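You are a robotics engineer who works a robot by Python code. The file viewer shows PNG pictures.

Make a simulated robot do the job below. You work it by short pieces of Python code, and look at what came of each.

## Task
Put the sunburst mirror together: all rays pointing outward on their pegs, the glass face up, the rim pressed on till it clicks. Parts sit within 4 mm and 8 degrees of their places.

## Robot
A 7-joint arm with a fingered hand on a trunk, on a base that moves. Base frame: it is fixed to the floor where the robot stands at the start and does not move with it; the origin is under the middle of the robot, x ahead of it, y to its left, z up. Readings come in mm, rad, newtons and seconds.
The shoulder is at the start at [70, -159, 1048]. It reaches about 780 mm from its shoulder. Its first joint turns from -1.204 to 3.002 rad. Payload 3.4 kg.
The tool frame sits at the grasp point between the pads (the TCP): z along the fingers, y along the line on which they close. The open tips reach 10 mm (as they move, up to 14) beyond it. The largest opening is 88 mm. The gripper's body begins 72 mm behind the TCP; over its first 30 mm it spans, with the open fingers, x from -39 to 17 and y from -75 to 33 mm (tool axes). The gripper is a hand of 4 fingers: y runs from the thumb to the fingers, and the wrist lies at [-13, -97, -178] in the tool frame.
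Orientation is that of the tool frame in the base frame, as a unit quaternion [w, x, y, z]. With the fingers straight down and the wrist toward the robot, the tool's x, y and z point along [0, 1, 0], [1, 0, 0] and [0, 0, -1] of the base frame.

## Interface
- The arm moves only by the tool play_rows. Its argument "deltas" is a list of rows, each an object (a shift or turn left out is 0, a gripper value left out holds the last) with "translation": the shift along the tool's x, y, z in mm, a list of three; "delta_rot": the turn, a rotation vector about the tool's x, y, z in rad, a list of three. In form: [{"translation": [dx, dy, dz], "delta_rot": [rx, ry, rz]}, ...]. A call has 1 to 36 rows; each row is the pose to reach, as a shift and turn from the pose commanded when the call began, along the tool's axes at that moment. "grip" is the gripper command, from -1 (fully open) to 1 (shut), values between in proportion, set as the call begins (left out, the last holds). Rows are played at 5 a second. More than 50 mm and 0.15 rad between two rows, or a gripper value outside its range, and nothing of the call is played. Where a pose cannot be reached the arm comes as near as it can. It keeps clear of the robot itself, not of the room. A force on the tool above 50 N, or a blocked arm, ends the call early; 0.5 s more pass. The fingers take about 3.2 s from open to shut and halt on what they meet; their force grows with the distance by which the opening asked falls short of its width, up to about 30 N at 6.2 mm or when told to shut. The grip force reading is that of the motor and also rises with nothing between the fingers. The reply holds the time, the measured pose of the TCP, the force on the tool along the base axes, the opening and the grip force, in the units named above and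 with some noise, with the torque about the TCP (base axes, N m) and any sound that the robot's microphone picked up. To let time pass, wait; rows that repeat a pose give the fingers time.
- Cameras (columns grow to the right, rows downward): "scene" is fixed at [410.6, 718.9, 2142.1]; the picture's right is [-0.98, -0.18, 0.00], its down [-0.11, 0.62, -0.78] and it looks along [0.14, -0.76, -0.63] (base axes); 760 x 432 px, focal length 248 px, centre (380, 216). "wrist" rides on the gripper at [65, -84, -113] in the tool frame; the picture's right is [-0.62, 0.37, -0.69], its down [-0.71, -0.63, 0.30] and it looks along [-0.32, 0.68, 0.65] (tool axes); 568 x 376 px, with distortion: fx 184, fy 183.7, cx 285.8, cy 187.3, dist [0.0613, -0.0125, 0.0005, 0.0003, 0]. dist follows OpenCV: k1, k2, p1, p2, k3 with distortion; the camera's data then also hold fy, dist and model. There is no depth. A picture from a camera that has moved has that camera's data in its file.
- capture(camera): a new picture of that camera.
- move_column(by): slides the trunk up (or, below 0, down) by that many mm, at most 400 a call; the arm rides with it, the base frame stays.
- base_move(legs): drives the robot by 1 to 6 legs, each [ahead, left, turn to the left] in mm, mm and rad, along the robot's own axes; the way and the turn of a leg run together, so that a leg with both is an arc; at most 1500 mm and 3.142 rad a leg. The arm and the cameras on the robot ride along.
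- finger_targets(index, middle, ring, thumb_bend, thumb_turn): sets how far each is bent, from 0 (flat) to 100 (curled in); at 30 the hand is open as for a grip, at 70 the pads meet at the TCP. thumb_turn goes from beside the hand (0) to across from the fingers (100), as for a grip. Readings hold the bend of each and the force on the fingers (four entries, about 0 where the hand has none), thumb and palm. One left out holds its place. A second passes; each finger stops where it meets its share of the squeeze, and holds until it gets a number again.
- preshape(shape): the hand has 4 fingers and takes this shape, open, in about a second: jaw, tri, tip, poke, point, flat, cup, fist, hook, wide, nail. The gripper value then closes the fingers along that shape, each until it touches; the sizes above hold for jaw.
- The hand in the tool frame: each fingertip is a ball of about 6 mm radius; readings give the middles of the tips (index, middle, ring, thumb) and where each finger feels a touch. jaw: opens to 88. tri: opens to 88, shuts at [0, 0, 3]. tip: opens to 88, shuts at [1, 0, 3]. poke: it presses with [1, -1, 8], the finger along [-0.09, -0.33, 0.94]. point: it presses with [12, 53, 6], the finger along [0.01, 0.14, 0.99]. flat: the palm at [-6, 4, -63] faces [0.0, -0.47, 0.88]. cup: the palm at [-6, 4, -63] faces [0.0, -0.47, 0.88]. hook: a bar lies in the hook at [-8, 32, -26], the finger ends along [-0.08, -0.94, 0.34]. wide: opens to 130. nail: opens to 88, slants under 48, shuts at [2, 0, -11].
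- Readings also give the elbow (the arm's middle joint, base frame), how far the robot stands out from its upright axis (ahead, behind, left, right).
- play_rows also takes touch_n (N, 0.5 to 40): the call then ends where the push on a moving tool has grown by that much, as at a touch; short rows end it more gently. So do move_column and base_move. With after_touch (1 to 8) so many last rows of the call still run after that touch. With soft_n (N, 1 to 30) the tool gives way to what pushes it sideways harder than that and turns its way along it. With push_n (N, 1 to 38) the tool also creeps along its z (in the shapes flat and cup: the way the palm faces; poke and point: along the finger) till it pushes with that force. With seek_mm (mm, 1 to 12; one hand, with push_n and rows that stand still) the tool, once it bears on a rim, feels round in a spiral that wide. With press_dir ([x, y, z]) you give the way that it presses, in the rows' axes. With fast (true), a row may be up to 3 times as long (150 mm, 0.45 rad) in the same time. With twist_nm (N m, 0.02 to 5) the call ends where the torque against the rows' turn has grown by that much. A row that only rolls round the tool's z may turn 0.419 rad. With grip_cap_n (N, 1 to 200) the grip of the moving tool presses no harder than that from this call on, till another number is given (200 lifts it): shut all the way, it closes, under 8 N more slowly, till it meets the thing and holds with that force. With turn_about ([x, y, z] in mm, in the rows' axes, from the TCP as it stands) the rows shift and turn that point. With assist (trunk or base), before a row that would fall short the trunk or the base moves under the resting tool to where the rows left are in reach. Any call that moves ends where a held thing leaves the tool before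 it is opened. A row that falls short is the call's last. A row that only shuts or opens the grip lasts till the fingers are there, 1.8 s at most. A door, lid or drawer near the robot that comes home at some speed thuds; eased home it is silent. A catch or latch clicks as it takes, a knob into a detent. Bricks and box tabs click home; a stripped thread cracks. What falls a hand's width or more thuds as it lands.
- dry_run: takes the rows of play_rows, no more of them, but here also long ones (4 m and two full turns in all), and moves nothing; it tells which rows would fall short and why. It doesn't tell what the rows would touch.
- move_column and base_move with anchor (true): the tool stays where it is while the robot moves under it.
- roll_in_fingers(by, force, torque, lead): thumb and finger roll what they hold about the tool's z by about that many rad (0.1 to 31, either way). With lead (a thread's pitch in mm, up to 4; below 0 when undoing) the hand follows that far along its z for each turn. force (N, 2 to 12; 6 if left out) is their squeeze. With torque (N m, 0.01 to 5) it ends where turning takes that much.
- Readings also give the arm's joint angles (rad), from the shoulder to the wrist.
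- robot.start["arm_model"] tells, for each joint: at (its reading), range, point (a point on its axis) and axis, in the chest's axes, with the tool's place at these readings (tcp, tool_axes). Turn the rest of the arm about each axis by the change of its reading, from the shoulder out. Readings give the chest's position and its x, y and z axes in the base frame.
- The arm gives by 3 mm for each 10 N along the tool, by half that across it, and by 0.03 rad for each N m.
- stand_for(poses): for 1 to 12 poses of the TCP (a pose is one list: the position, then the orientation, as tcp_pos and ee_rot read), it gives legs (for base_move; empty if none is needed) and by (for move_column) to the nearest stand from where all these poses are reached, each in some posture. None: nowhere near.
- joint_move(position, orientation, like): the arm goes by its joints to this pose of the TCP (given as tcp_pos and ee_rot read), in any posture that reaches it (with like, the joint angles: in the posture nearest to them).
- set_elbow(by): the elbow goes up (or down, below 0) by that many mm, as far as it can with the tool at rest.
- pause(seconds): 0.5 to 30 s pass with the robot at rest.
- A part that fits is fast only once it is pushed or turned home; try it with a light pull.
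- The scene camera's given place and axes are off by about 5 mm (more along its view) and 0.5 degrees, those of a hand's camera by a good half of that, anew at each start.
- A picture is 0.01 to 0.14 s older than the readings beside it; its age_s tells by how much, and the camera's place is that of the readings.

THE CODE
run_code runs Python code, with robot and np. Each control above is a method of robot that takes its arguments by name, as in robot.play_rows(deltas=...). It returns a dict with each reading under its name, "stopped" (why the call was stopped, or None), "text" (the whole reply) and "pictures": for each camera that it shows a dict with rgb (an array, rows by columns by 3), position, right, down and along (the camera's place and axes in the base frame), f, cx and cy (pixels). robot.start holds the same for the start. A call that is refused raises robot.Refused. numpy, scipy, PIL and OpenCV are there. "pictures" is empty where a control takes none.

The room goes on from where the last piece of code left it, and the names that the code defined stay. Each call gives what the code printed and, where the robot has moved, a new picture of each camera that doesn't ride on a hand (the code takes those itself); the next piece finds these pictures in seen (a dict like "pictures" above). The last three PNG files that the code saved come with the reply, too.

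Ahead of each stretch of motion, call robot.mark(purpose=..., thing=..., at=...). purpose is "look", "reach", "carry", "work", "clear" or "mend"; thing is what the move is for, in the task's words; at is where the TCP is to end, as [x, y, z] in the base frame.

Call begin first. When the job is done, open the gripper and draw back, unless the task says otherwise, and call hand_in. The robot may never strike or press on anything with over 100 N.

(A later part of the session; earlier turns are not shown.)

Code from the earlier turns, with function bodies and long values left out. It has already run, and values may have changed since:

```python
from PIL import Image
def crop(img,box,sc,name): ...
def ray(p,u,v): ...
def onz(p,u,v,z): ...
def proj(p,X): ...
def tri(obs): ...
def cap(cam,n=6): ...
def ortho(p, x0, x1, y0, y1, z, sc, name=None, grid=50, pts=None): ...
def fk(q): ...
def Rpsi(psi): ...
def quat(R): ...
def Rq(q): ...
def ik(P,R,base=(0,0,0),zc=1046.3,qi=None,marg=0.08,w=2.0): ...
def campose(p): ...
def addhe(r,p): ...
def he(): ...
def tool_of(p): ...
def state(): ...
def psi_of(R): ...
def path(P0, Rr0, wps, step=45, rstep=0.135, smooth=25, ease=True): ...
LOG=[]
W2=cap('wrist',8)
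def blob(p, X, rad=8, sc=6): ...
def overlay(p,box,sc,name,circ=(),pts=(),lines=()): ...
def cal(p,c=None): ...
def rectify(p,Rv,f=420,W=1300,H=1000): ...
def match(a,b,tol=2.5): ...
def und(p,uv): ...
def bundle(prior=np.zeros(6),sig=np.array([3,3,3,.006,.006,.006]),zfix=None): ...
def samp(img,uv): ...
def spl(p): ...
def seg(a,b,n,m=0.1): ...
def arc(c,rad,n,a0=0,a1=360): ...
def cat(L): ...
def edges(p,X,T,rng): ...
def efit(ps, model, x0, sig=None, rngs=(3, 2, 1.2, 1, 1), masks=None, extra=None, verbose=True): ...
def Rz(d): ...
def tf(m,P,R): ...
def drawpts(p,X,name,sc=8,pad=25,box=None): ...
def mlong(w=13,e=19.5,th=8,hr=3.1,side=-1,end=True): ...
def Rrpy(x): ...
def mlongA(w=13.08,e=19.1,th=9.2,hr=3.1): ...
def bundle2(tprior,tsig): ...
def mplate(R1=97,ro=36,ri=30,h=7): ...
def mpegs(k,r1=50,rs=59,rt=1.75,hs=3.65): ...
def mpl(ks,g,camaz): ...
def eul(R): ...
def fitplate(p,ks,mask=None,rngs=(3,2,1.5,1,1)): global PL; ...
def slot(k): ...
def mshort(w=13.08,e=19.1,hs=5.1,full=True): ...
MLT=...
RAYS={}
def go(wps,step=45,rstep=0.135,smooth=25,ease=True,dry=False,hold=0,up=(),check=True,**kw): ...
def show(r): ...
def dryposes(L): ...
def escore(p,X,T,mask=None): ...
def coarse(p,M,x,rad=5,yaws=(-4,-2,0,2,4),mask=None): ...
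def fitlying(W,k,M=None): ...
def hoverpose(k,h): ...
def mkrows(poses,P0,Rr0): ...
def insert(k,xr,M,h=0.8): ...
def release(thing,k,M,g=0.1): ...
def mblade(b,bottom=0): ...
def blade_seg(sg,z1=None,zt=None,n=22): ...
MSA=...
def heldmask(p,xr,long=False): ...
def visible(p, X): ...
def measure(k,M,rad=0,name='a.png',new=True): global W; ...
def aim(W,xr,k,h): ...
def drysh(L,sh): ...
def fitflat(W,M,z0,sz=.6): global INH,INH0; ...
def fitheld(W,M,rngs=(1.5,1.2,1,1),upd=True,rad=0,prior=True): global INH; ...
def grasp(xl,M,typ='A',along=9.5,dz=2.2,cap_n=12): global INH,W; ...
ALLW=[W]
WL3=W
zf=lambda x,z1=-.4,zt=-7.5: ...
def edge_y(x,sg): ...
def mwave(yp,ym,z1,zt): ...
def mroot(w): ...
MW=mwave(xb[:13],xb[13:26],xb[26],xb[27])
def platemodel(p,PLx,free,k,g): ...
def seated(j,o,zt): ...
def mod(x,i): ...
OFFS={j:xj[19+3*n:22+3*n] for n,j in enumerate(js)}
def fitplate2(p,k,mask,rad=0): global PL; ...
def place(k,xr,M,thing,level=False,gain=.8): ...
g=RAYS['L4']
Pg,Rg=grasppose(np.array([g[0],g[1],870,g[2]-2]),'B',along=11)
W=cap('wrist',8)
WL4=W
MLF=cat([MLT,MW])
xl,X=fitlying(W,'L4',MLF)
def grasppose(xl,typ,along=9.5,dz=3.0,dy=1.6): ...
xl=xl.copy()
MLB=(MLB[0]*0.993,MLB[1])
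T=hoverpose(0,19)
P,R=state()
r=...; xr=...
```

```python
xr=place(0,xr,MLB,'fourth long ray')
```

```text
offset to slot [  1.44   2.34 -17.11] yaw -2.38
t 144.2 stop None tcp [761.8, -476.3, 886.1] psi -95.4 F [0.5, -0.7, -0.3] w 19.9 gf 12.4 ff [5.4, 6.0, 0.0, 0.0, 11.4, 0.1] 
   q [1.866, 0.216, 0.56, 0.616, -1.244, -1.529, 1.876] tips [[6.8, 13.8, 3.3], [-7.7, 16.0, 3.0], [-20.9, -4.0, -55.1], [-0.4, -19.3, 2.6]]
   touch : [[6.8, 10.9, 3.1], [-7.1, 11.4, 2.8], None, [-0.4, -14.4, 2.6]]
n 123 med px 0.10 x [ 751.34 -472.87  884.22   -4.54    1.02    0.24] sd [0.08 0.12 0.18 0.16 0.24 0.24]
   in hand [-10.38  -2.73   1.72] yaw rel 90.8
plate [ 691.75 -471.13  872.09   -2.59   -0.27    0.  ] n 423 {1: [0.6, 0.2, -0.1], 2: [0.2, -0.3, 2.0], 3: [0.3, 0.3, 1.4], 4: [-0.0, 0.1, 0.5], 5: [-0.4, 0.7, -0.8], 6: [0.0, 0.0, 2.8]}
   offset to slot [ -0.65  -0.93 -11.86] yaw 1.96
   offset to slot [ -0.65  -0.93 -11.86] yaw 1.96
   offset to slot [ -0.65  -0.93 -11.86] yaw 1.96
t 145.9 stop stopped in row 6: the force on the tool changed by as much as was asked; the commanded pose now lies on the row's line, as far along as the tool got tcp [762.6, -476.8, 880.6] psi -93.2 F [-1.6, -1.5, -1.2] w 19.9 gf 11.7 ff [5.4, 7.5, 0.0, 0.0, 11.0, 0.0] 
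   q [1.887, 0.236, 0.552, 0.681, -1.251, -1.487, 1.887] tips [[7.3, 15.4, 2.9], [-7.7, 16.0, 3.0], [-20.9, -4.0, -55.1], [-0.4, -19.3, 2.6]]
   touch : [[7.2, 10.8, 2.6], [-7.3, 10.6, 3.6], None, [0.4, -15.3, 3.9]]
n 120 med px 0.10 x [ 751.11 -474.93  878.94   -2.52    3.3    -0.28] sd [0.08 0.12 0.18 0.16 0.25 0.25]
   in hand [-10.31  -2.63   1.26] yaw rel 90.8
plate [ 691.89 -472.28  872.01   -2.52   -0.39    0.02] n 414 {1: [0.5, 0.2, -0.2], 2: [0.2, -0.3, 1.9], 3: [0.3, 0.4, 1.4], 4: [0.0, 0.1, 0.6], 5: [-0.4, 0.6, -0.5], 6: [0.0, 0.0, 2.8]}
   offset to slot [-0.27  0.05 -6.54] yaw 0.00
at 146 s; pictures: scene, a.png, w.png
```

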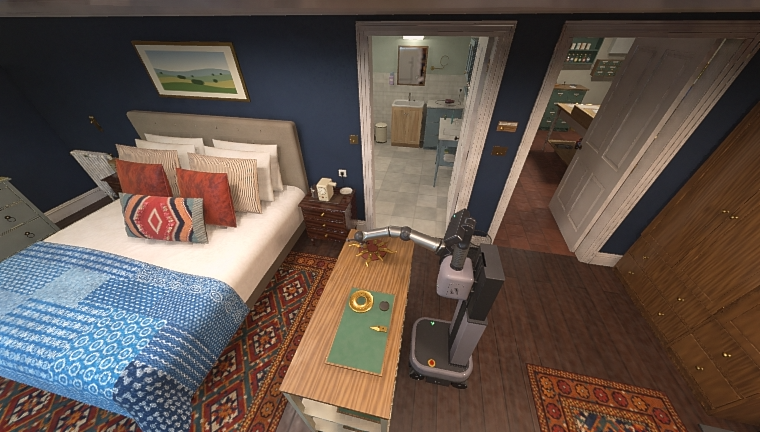

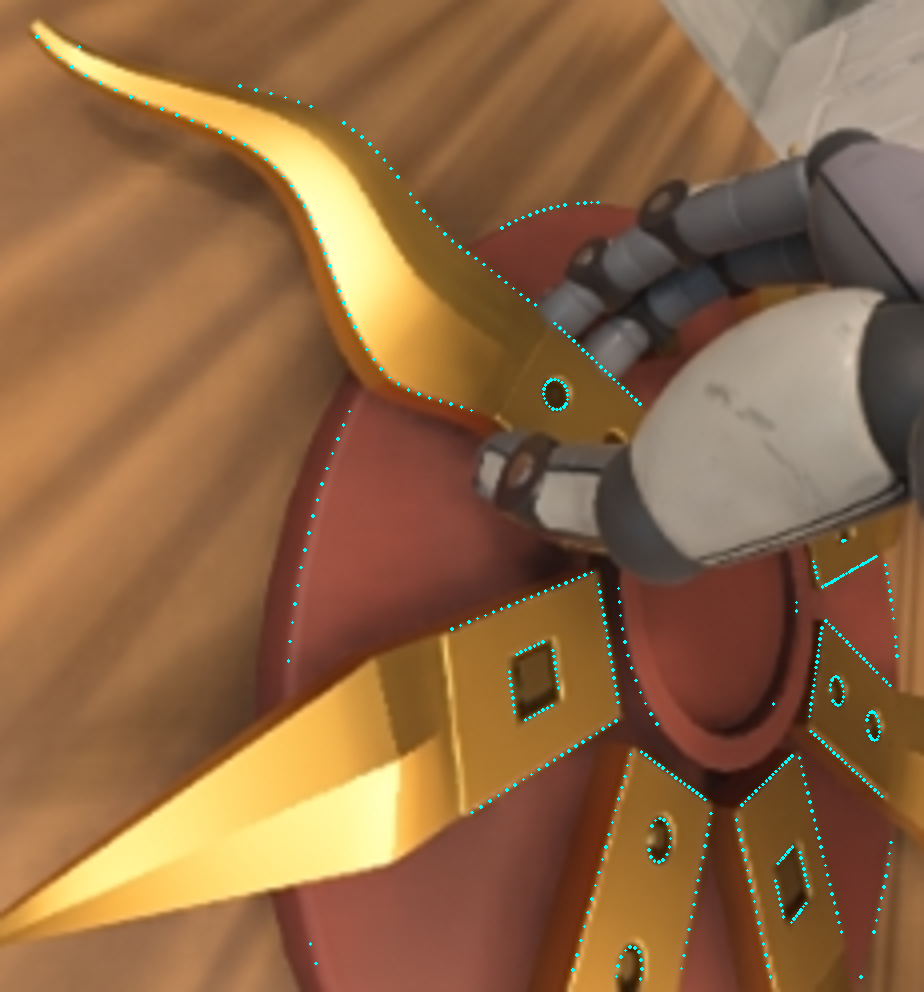

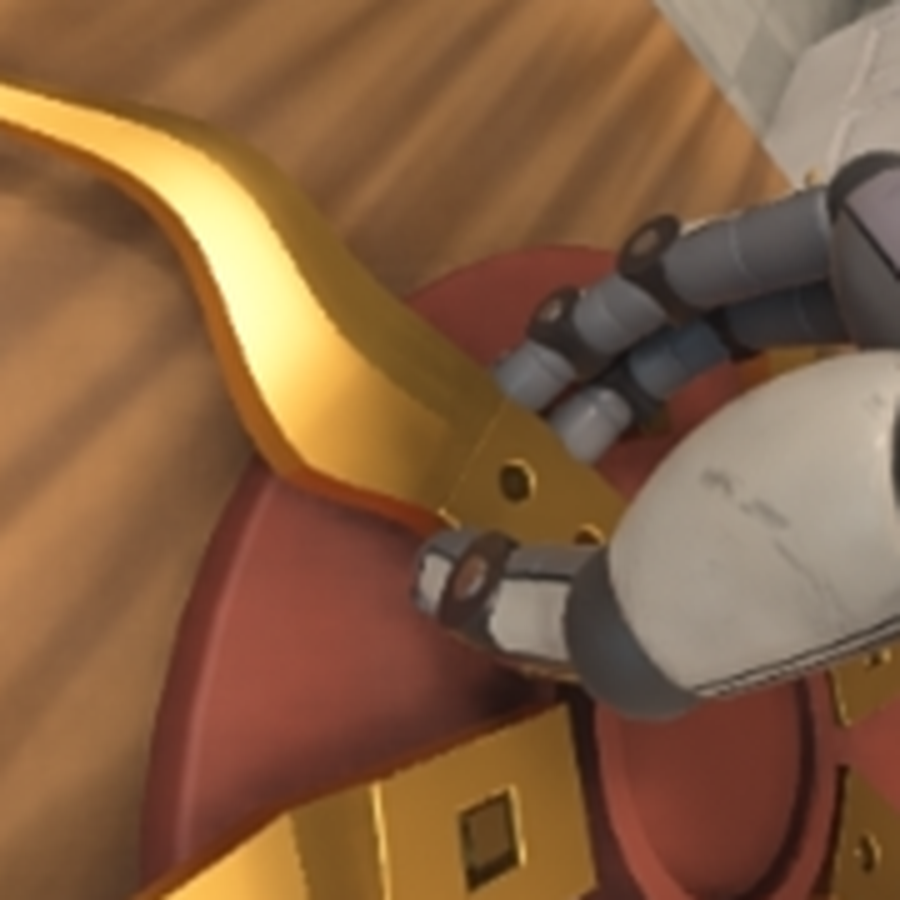

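```python
P,R=state()
r=go([(P+[-0.6,-0.6,-0.8],R),(P+[-0.7,-0.6,-5.6],R)],step=1.6,smooth=0,ease=False,touch_n=5)
xr=measure(0,MLB,rad=1);ALLW.append(W);crop(W['rgb'],(170,130,350,310),5,'w.png')
```

```text
t 147.1 stop None tcp [760.9, -476.2, 876.1] psi -93.2 F [0.3, -1.1, -0.3] w 19.9 gf 11.8 ff [5.2, 7.4, 0.1, 0.0, 11.2, 0.0] 
   q [1.883, 0.237, 0.546, 0.693, -1.251, -1.477, 1.897] tips [[7.3, 15.4, 2.9], [-7.7, 16.0, 3.0], [-20.9, -4.0, -55.1], [-0.4, -19.3, 2.6]]
   touch : [[7.3, 11.3, 3.6], [-7.1, 11.1, 3.7], None, [0.0, -15.2, 3.1]]
n 120 med px 0.10 x [ 749.31 -474.84  874.83   -2.09    2.88   -0.18] sd [0.08 0.12 0.18 0.16 0.25 0.25]
   in hand [-10.32  -2.54   1.28] yaw rel 91.1
plate [ 690.56 -472.18  872.48   -2.43   -0.32    0.08] n 412 {1: [0.5, 0.2, -0.2], 2: [0.2, -0.3, 2.0], 3: [0.3, 0.4, 1.6], 4: [0.0, 0.0, 0.5], 5: [-0.5, 0.7, -0.6], 6: [0.0, 0.0, 2.8]}
   offset to slot [ 0.2   0.15 -2.03] yaw -0.34
at 147 s; pictures: scene, a.png, w.png
```

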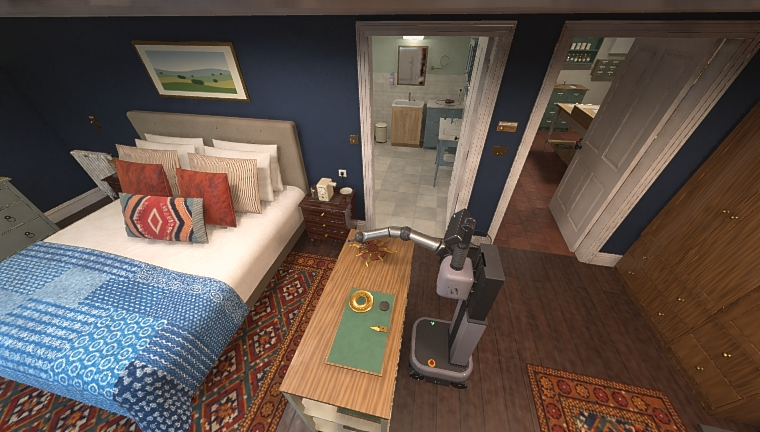

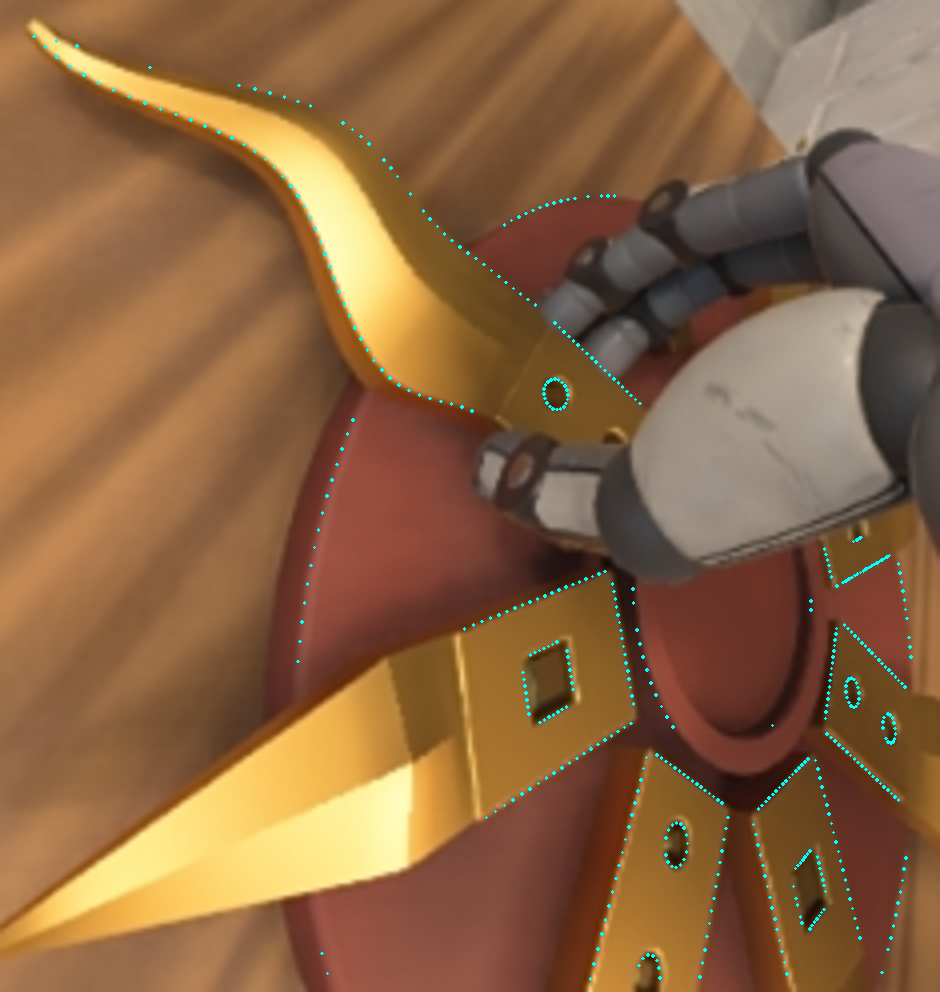

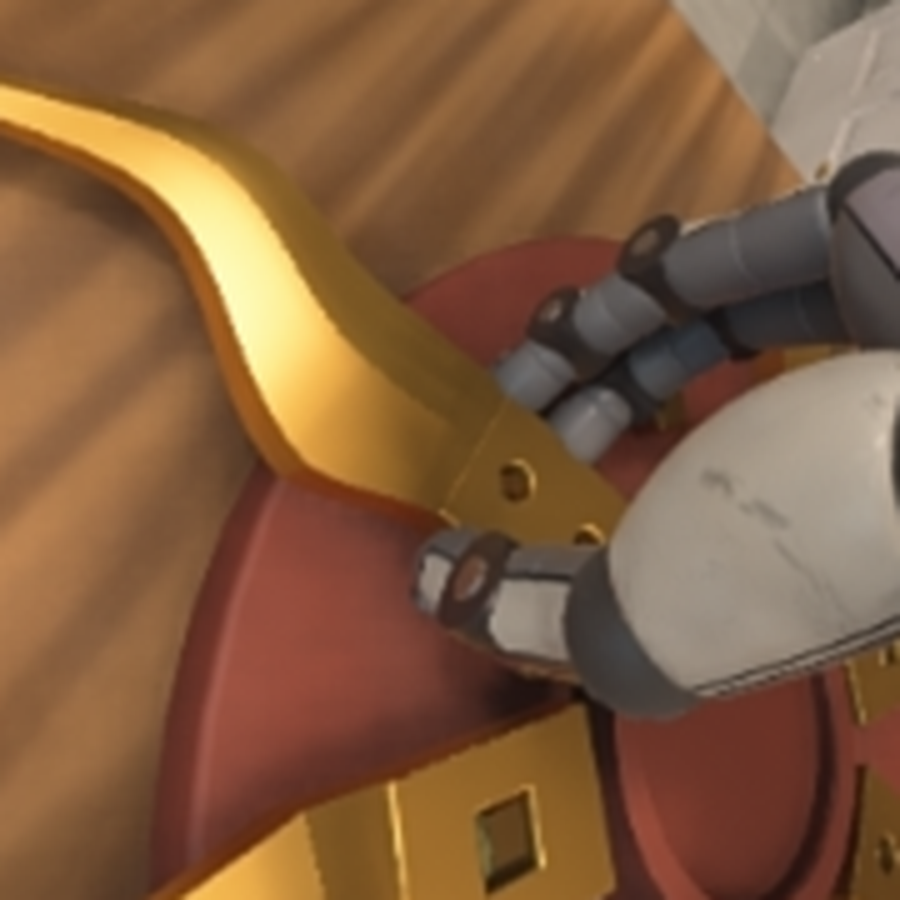

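```python
xr=release('fourth long ray',0,MLB,0.14);ALLW.append(W)
xr,_=fitheld(W,MLB,rad=1,prior=False);aim(W,xr,0,0)
```

```text
t 148.3 stop None tcp [760.4, -475.2, 874.9] psi -93.2 F [-0.1, -0.2, -0.5] w 36.8 gf 0.0 ff [0.0, 0.0, 0.0, 0.1, 0.1, 0.0] 
   q [1.883, 0.237, 0.548, 0.693, -1.251, -1.477, 1.899] tips [[8.7, 25.5, 2.7], [-6.9, 23.3, 2.7], [-20.3, -5.9, -48.4], [-0.5, -25.7, 2.8]]
   mean force : [-0.02, -0.41, 0.1]
n 118 med px 0.13 x [ 748.8  -473.21  874.18   -2.07    0.23    0.4 ] sd [0.08 0.13 0.2  0.17 0.26 0.26]
   in hand [-10.62  -2.17   2.39] yaw rel 91.3
plate [ 688.84 -471.5   872.23   -2.65   -0.21    0.  ] n 381 {1: [0.9, 0.2, -0.1], 2: [0.5, -0.5, 2.2], 3: [0.4, 0.3, 1.4], 4: [-0.1, 0.1, 0.6], 5: [-0.5, 0.6, -0.6], 6: [0.0, 0.0, 2.8]}
   offset to slot [-1.03 -1.02 -1.73] yaw -0.59
n 119 med px 0.13 x [ 748.52 -473.85  873.04   -1.85   -0.19   -0.45] sd [0.1  0.16 0.26 0.19 0.29 0.32]
   in hand [-10.87  -1.51   3.53] yaw rel 91.5
   offset to slot [-0.74 -0.38 -0.59] yaw -0.80
at 148 s; pictures: scene, b.png
```

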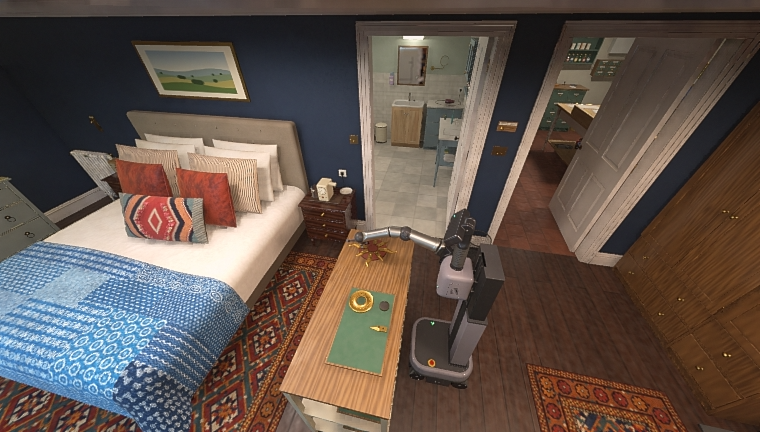

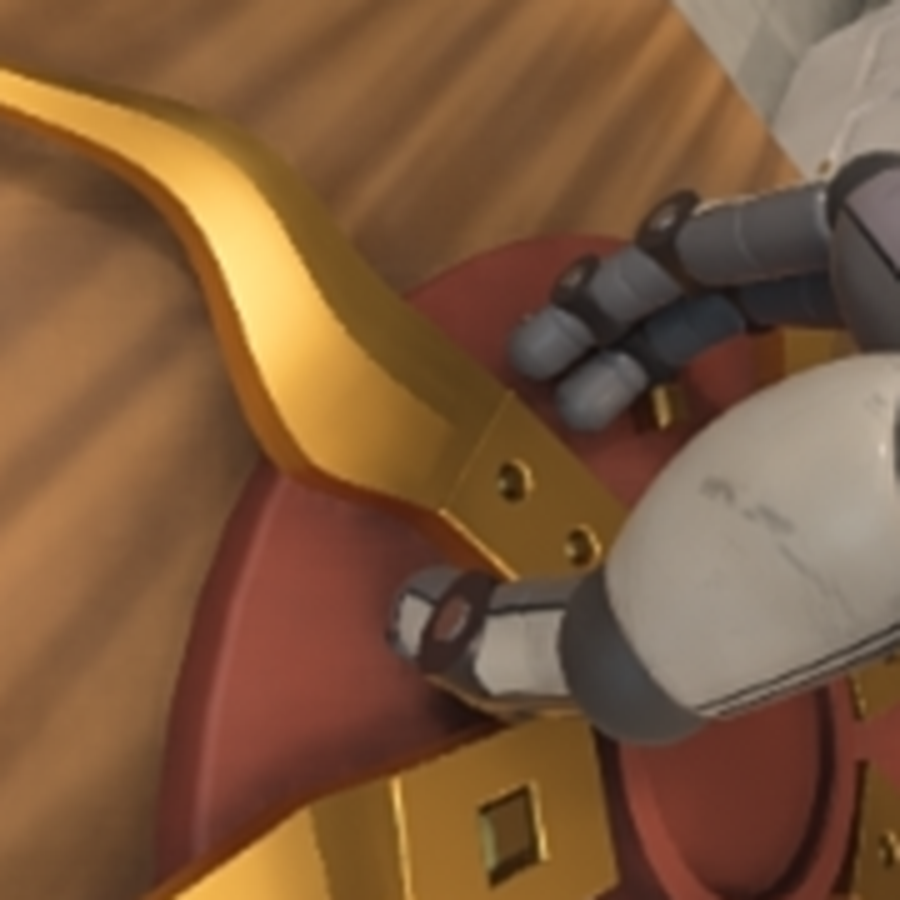

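```python
g=RAYS['S1'];Pg,Rg=grasppose(np.array([g[0]+.5,g[1]+.5,870,1]),'A',along=11)
robot.mark(purpose='reach',thing='fourth short ray',at=[float(v) for v in Pg.round()])
P,R=state()
r=go([(P+[0,0,48],R),((640,-200,935),Rpsi(0)),(Pg+[8,-25,50],Rg@Rz(6)),(Pg+[0,0,22],Rg)],up=(2,6))
W=cap('wrist',8);addhe(r,W);WS1=W
xl,X=fitlying(W,'S1');drawpts(cal(W),X,'b.png',2,box=(0,0,568,376));print(tool_of(W)[0])
```

```text
t 155.4 stop None tcp [530.8, 86.4, 891.7] psi 90.3 F [0.4, -0.2, -0.4] w 37.3 gf 0.0 ff [0.1, 0.1, 0.0, 0.0, 0.1, 0.0] 
   q [1.806, -0.122, 1.377, 1.314, -1.136, -0.789, -0.255] tips [[8.7, 25.5, 2.7], [-6.9, 23.3, 2.7], [-20.6, -5.8, -46.3], [-0.5, -25.7, 2.8]]
n 84 med px 0.05 x [515.13  86.24 868.55   1.27] sd [0.1  0.19 0.34 0.2 ]
[527.46  87.4  891.13]
at 155 s; pictures: scene, b.png
```

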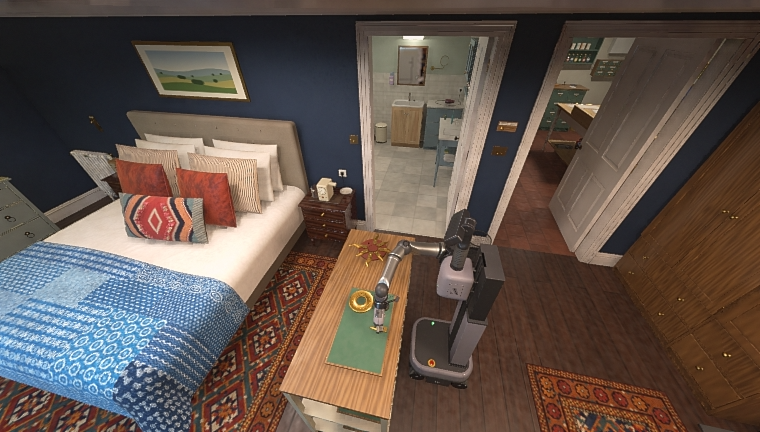

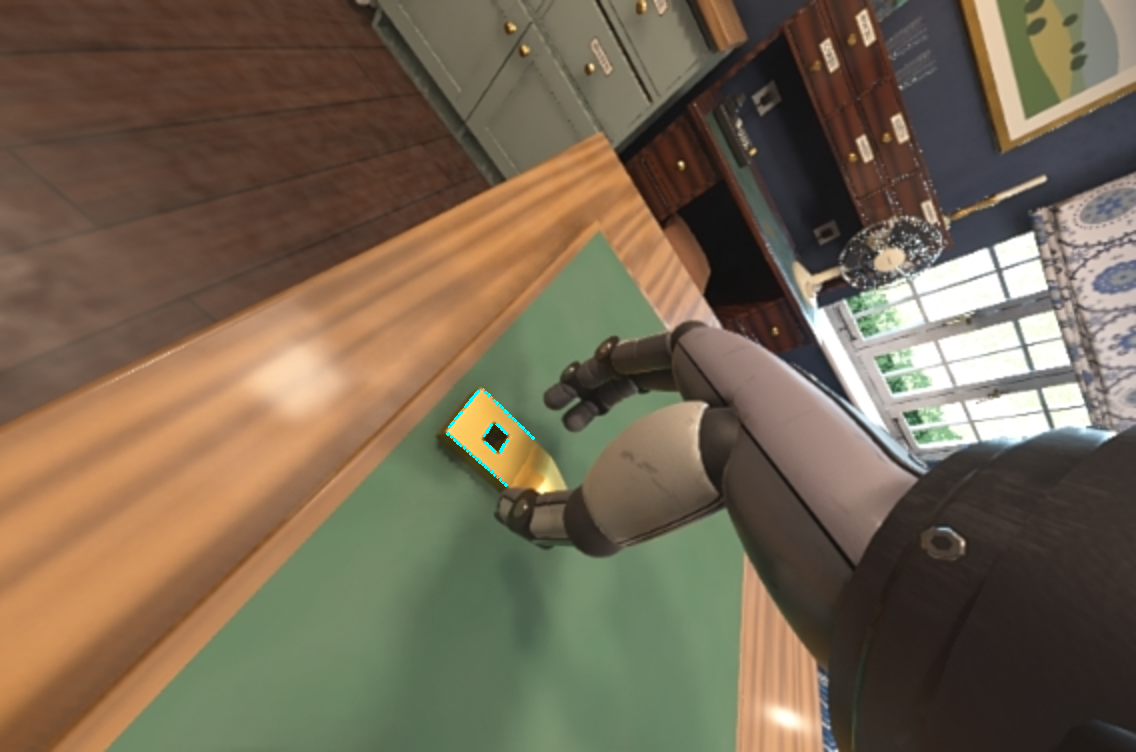

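```python
xr=grasp(xl,MSA,'A',along=11.5,dz=2.5)
ff=LOG[-1]['finger forces']
if min(ff[0],ff[1])>2 and ff[4]>8 and LOG[-1]['width']>17:
    T=hoverpose(7,18);print(T[0],psi_of(T[1]))
    robot.mark(purpose='carry',thing='fourth short ray',at=[round(T[0][0]),round(T[0][1]),874])
    P,R=state()
    r=go([(P+[0,0,50],R),(T[0]+[-8,25,34],T[1]@Rz(-3)),T],up=(3,8))
    xr=measure(7,MSA,rad=1,name='b.png');ALLW.append(W)
```

```text
t 157.1 stop None tcp [530.0, 87.3, 874.2] psi 90.7 F [0.2, -0.2, 0.1] w 37.3 gf 0.1 ff [0.0, 0.1, 0.0, 0.0, 0.0, 0.1] 
   q [1.758, -0.127, 1.37, 1.307, -1.166, -0.778, -0.267] tips [[8.7, 25.5, 2.7], [-6.9, 23.3, 2.7], [-20.6, -5.8, -46.3], [-0.5, -25.7, 2.8]]
t 158.7 stop None tcp [530.1, 87.1, 874.2] psi 90.7 F [-0.2, -0.2, 0.0] w 19.9 gf 12.4 ff [5.9, 6.1, 0.0, 0.0, 12.1, 0.0] 
   q [1.758, -0.127, 1.37, 1.307, -1.166, -0.778, -0.267] tips [[6.9, 15.5, 3.0], [-6.5, 16.1, 3.0], [-21.0, -7.3, -50.6], [0.9, -17.9, 3.0]]
   mean force : [0.14, 0.14, -0.2]
   touch : [[8.0, 11.9, 3.6], [-7.0, 12.2, 3.2], None, [0.0, -14.0, 3.5]]
n 103 med px 0.09 x [517.76  86.17 871.24  -0.25  -0.4   -0.89] sd [0.16 0.34 0.52 0.33 0.49 0.42]
   in hand [11.23 -0.98  3.24] yaw rel -91.0
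n 102 med px 0.10 x [517.81  86.33 871.    -0.11  -0.08  -0.55] sd [0.11 0.24 0.36 0.26 0.26 0.29]
   in hand [11.18 -0.83  3.48] yaw rel -90.9
[ 738.8  -524.38  892.78] 43.225168501133105
t 163.8 stop None tcp [737.1, -524.0, 890.1] psi 43.2 F [0.0, -0.7, 0.2] w 19.5 gf 12.2 ff [5.3, 6.1, 0.0, 0.0, 11.4, 0.0] 
   q [1.735, 0.932, 1.325, 0.908, -0.918, -1.105, -0.918] tips [[6.9, 15.5, 3.0], [-7.3, 16.0, 3.6], [-20.8, -4.3, -54.9], [0.1, -16.5, 3.1]]
   touch : [[6.9, 11.8, 3.7], [-6.8, 12.3, 4.0], None, [-0.3, -14.3, 3.1]]
n 112 med px 0.10 x [ 728.91 -517.49  887.48  -47.35    1.52   -1.33] sd [0.17 0.06 0.21 0.29 0.46 0.27]
   in hand [11.23 -0.82  3.29] yaw rel -90.5
plate [ 692.89 -473.56  872.07   -2.7     0.06   -0.03] n 683 {0: [0.3, 0.5, 0.3], 1: [0.9, 0.3, -0.0], 2: [0.7, -0.4, 2.2], 3: [0.4, 0.0, 1.2], 4: [0.1, 0.3, 1.0], 5: [-0.4, 0.5, -0.3], 6: [0.1, 0.0, 2.9]}
   offset to slot [  3.69   0.29 -15.43] yaw -0.34
at 164 s; pictures: scene, a.png, b.png
```

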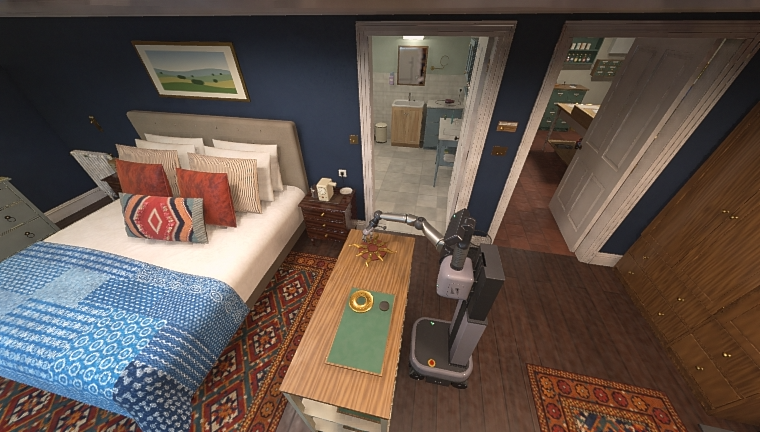

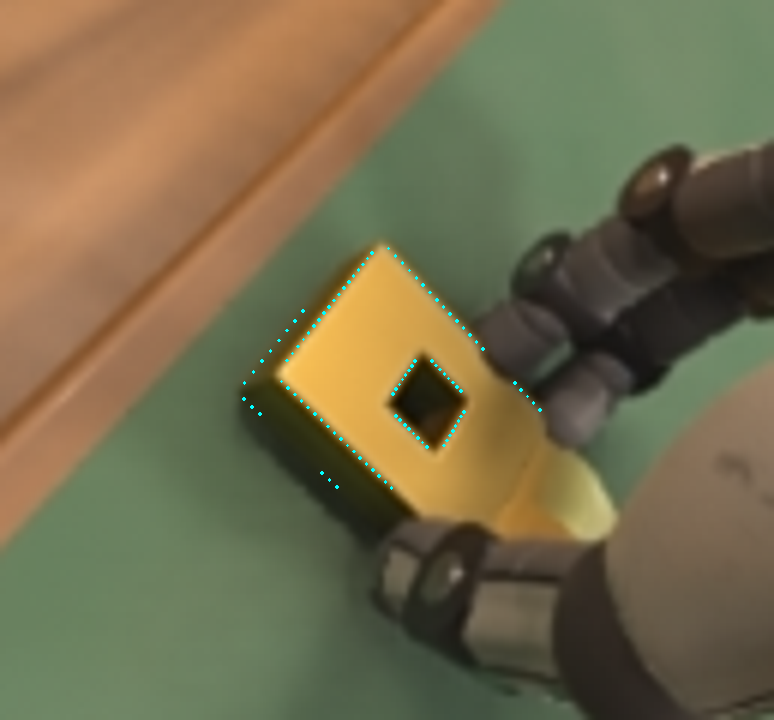

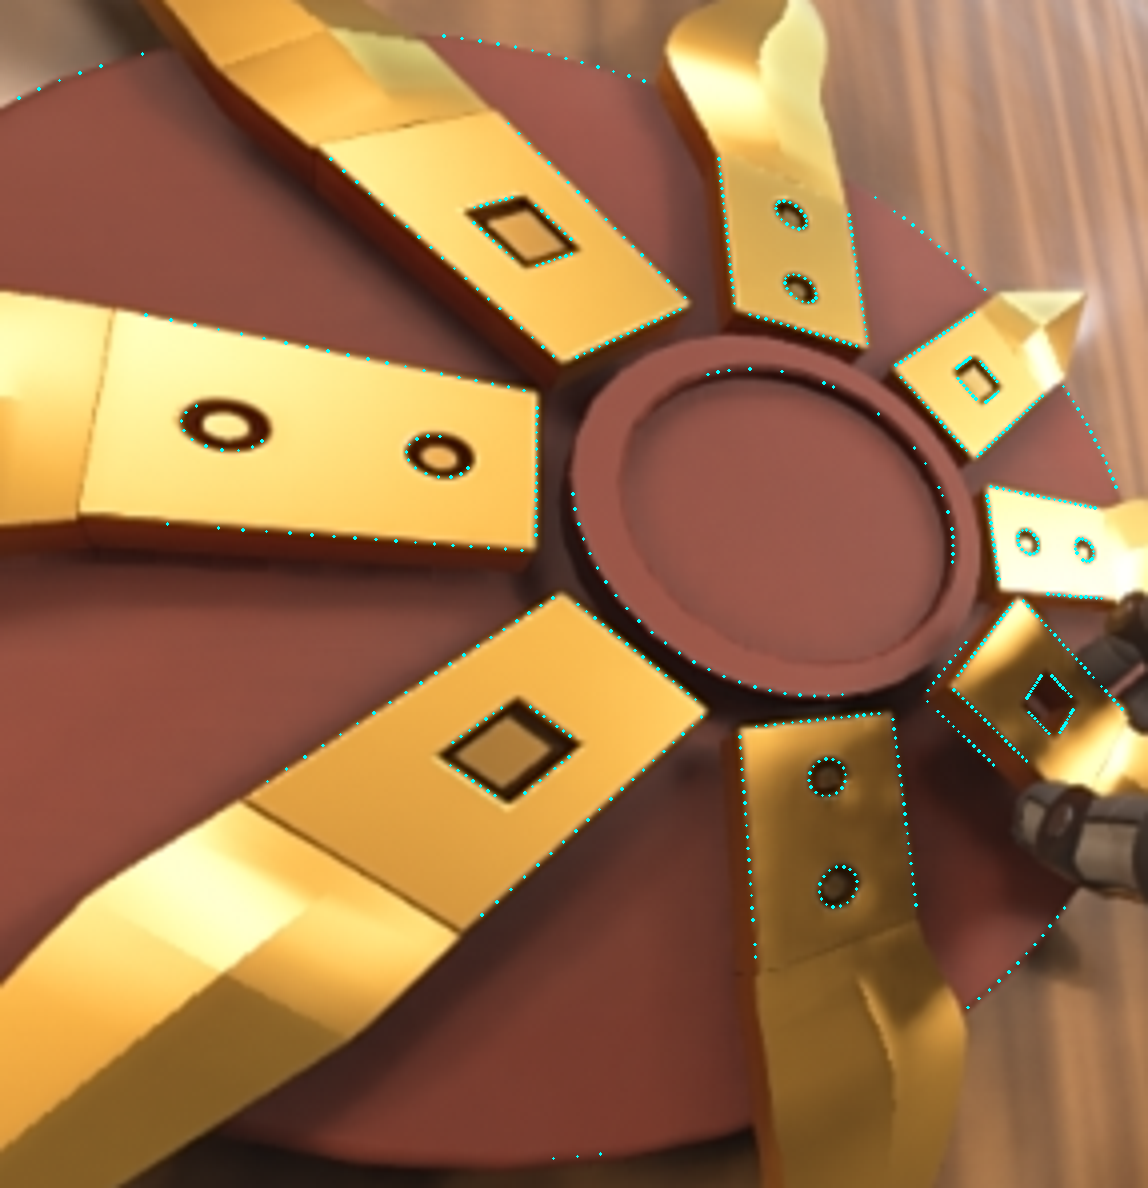

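```python
OFFS[0]=np.array([.3,.5,.3]);OFFS[2]=np.array([.55,-.4,2.2])
xr=place(7,xr,MSA,'fourth short ray',gain=.7)
```

```text
offset to slot [  3.69   0.29 -15.43] yaw -0.34
t 164.5 stop None tcp [741.2, -524.5, 886.0] psi 43.1 F [1.3, 0.8, -0.3] w 19.5 gf 12.0 ff [5.3, 6.0, 0.0, 0.0, 11.2, 0.1] 
   q [1.726, 0.916, 1.325, 0.883, -0.911, -1.107, -0.929] tips [[6.9, 15.5, 3.0], [-7.3, 16.0, 3.6], [-20.8, -4.3, -54.9], [0.1, -16.5, 3.1]]
   touch : [[6.8, 12.5, 2.2], [-6.3, 12.4, 3.5], None, [0.2, -13.7, 3.0]]
n 110 med px 0.10 x [ 731.2  -516.75  884.86  -47.15    1.5    -1.34] sd [0.17 0.06 0.21 0.29 0.46 0.27]
   in hand [11.27 -0.8   3.25] yaw rel -90.4
plate [ 692.45 -472.93  871.39   -2.56   -0.02   -0.01] n 673 {0: [0.4, 0.5, 0.3], 1: [0.9, 0.3, 0.0], 2: [0.7, -0.3, 2.1], 3: [0.5, 0.0, 1.2], 4: [0.1, 0.2, 0.9], 5: [-0.4, 0.5, -0.3], 6: [0.2, 0.1, 2.9]}
   offset to slot [  1.05   0.27 -13.44] yaw -0.41
   offset to slot [  1.05   0.27 -13.44] yaw -0.41
   offset to slot [  1.05   0.27 -13.44] yaw -0.41
t 166.0 stop None tcp [741.8, -524.0, 876.2] psi 42.6 F [-1.1, -1.0, 0.8] w 19.4 gf 12.0 ff [5.1, 6.0, 0.0, 0.0, 12.4, 0.0] 
   q [1.703, 0.913, 1.319, 0.881, -0.901, -1.08, -0.934] tips [[6.9, 15.5, 3.0], [-7.3, 16.0, 3.6], [-20.8, -4.3, -54.9], [-0.5, -17.3, 2.7]]
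   touch : [[6.9, 11.8, 3.4], [-7.3, 11.8, 4.2], None, [-0.5, -13.4, 3.0]]
n 103 med px 0.10 x [ 733.2  -517.61  872.23  -47.35    0.8    -1.22] sd [0.16 0.06 0.21 0.3  0.47 0.27]
   in hand [11.   -0.89  3.51] yaw rel -90.0
plate [ 693.04 -474.25  871.07   -2.63   -0.04   -0.05] n 665 {0: [0.3, 0.5, 0.2], 1: [0.9, 0.4, 0.0], 2: [0.8, -0.3, 2.3], 3: [0.5, -0.0, 1.3], 4: [0.1, 0.3, 0.8], 5: [-0.4, 0.5, -0.3], 6: [0.2, 0.0, 3.0]}
   offset to slot [-0.4  -0.24 -1.09] yaw -0.28
at 166 s; pictures: scene, a.png, w.png
```

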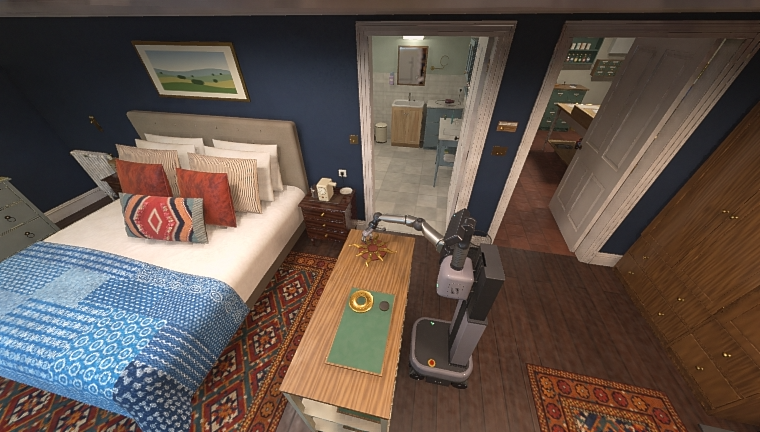

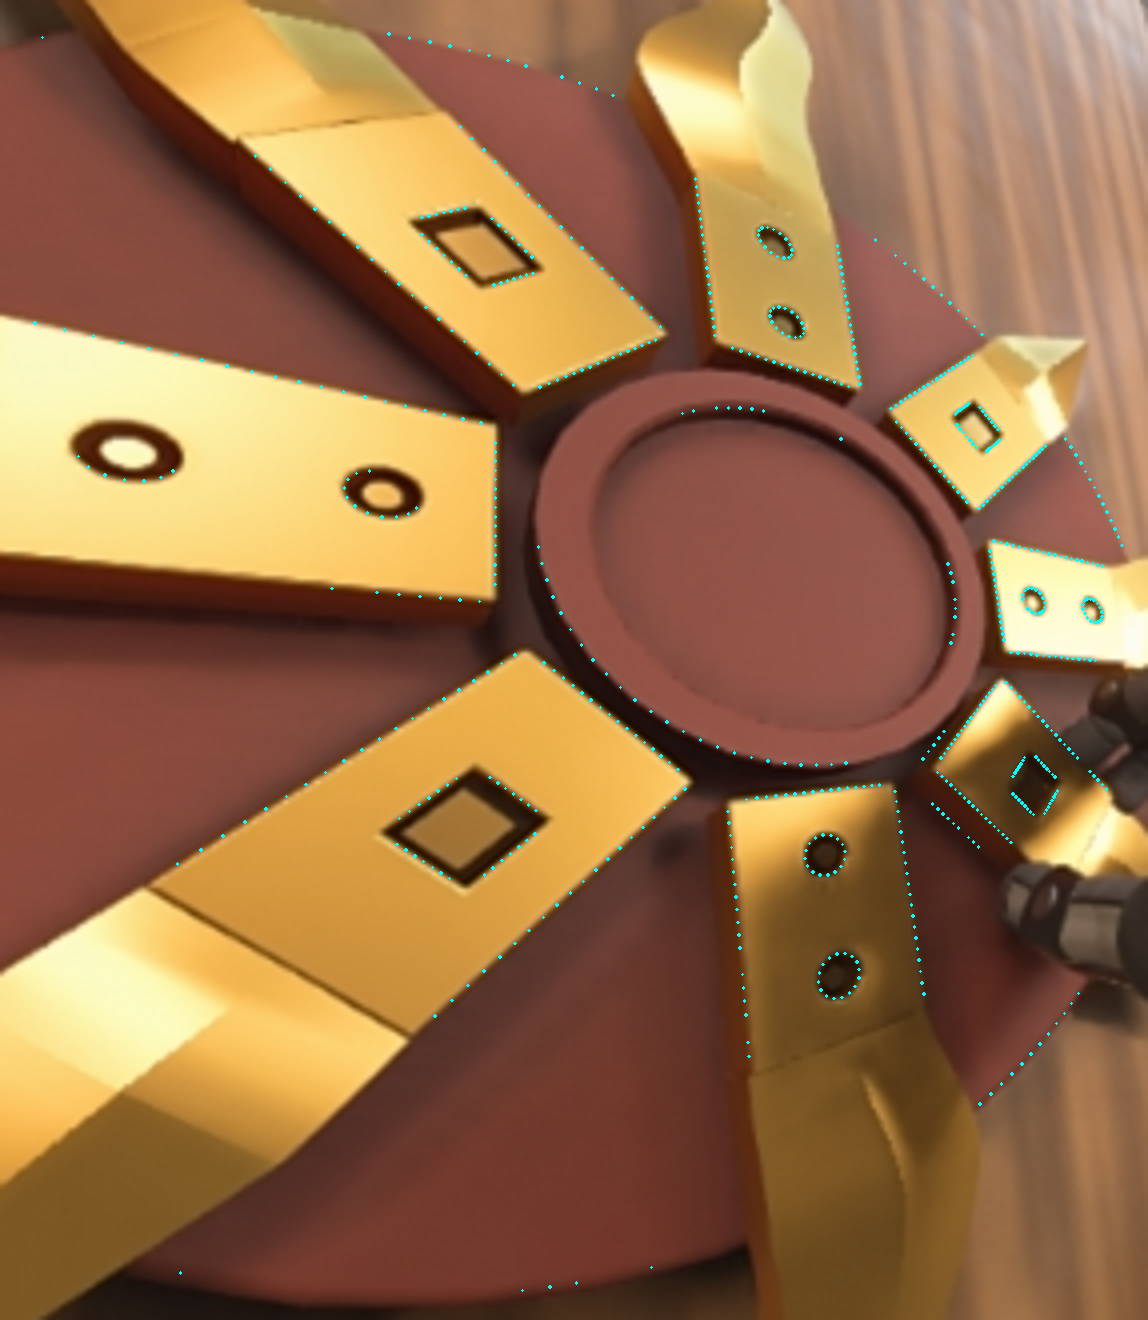

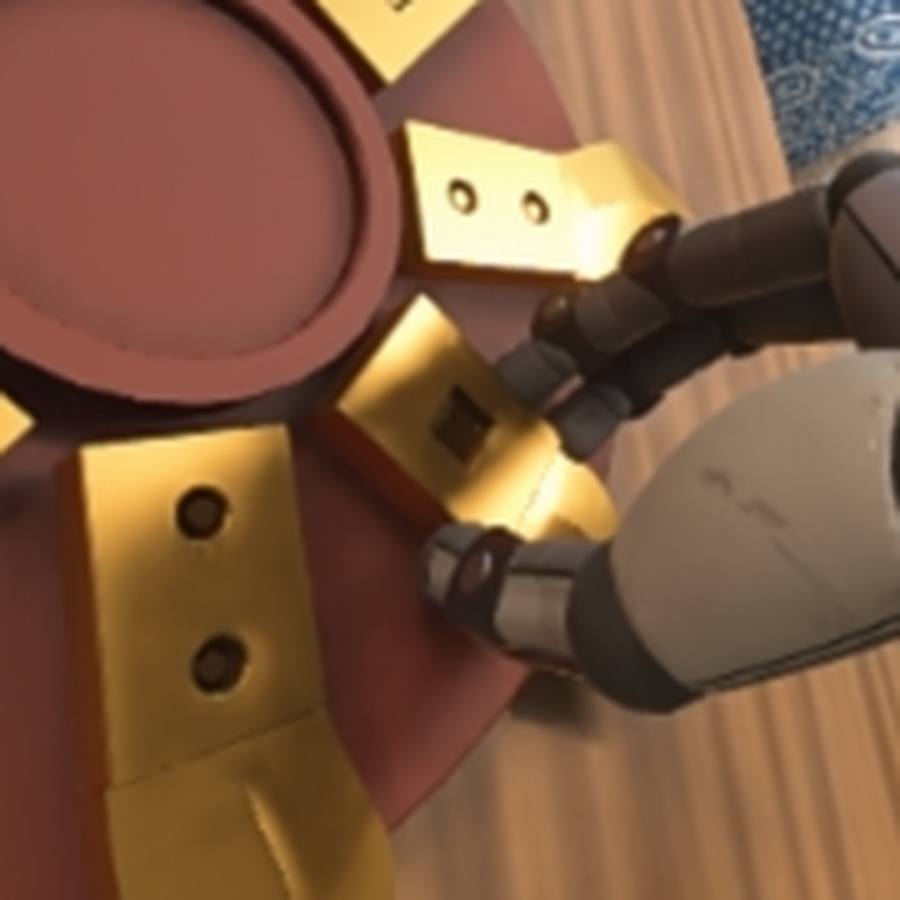

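```python
xr=release('fourth short ray',7,MSA,0.14);ALLW.append(W)
xr,_=fitheld(W,MSA,rad=1,prior=False);aim(W,xr,7,0)
def tile(items,name):
    ims=[]
    for img,box,sc in items:
        im=Image.fromarray(img).crop(box);ims.append(im.resize((im.width*sc,im.height*sc),Image.BICUBIC))
    I=Image.new('RGB',(sum(i.width for i in ims),max(i.height for i in ims)));x=0
    for i in ims: I.paste(i,(x,0));x+=i.width
    I.save(name)
tile([(W2['rgb'],(135,150,225,230),7),(WL3['rgb'],(320,138,360,178),12),(WL4['rgb'],(333,133,368,170),12)],'a.png')
tile([(W2['rgb'],(222,180,312,300),7),(WL3['rgb'],(260,55,332,145),9)],'w.png')
```

```text
t 167.4 stop None tcp [742.2, -523.7, 875.7] psi 42.6 F [0.2, 0.1, -0.3] w 36.6 gf 0.1 ff [0.1, 0.1, 0.0, 0.0, 0.0, 0.0] 
   q [1.703, 0.913, 1.319, 0.88, -0.901, -1.079, -0.935] tips [[6.5, 24.2, 3.4], [-6.4, 25.1, 4.2], [-20.3, -5.6, -46.4], [-0.5, -26.0, 2.7]]
   mean force : [-0.16, -0.29, 0.68]
n 104 med px 0.12 x [ 733.34 -517.61  871.56  -47.38   -0.15   -0.48] sd [0.16 0.05 0.21 0.29 0.46 0.28]
   in hand [10.99 -1.28  3.69] yaw rel -90.0
plate [ 693.05 -474.13  870.9    -2.62   -0.07    0.06] n 649 {0: [0.4, 0.5, 0.2], 1: [1.0, 0.3, -0.0], 2: [0.8, -0.3, 2.2], 3: [0.6, -0.0, 1.3], 4: [0.1, 0.2, 1.0], 5: [-0.4, 0.5, -0.3], 6: [0.3, 0.1, 2.9]}
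   offset to slot [-0.53 -0.11 -0.66] yaw -0.24
n 105 med px 0.13 x [ 733.51 -517.55  871.29  -47.23    0.14   -0.43] sd [0.27 0.08 0.37 0.32 0.48 0.37]
   in hand [10.92 -1.12  3.96] yaw rel -89.9
   offset to slot [-0.69 -0.17 -0.38] yaw -0.39
at 167 s; pictures: scene, b.png, a.png, w.png
```

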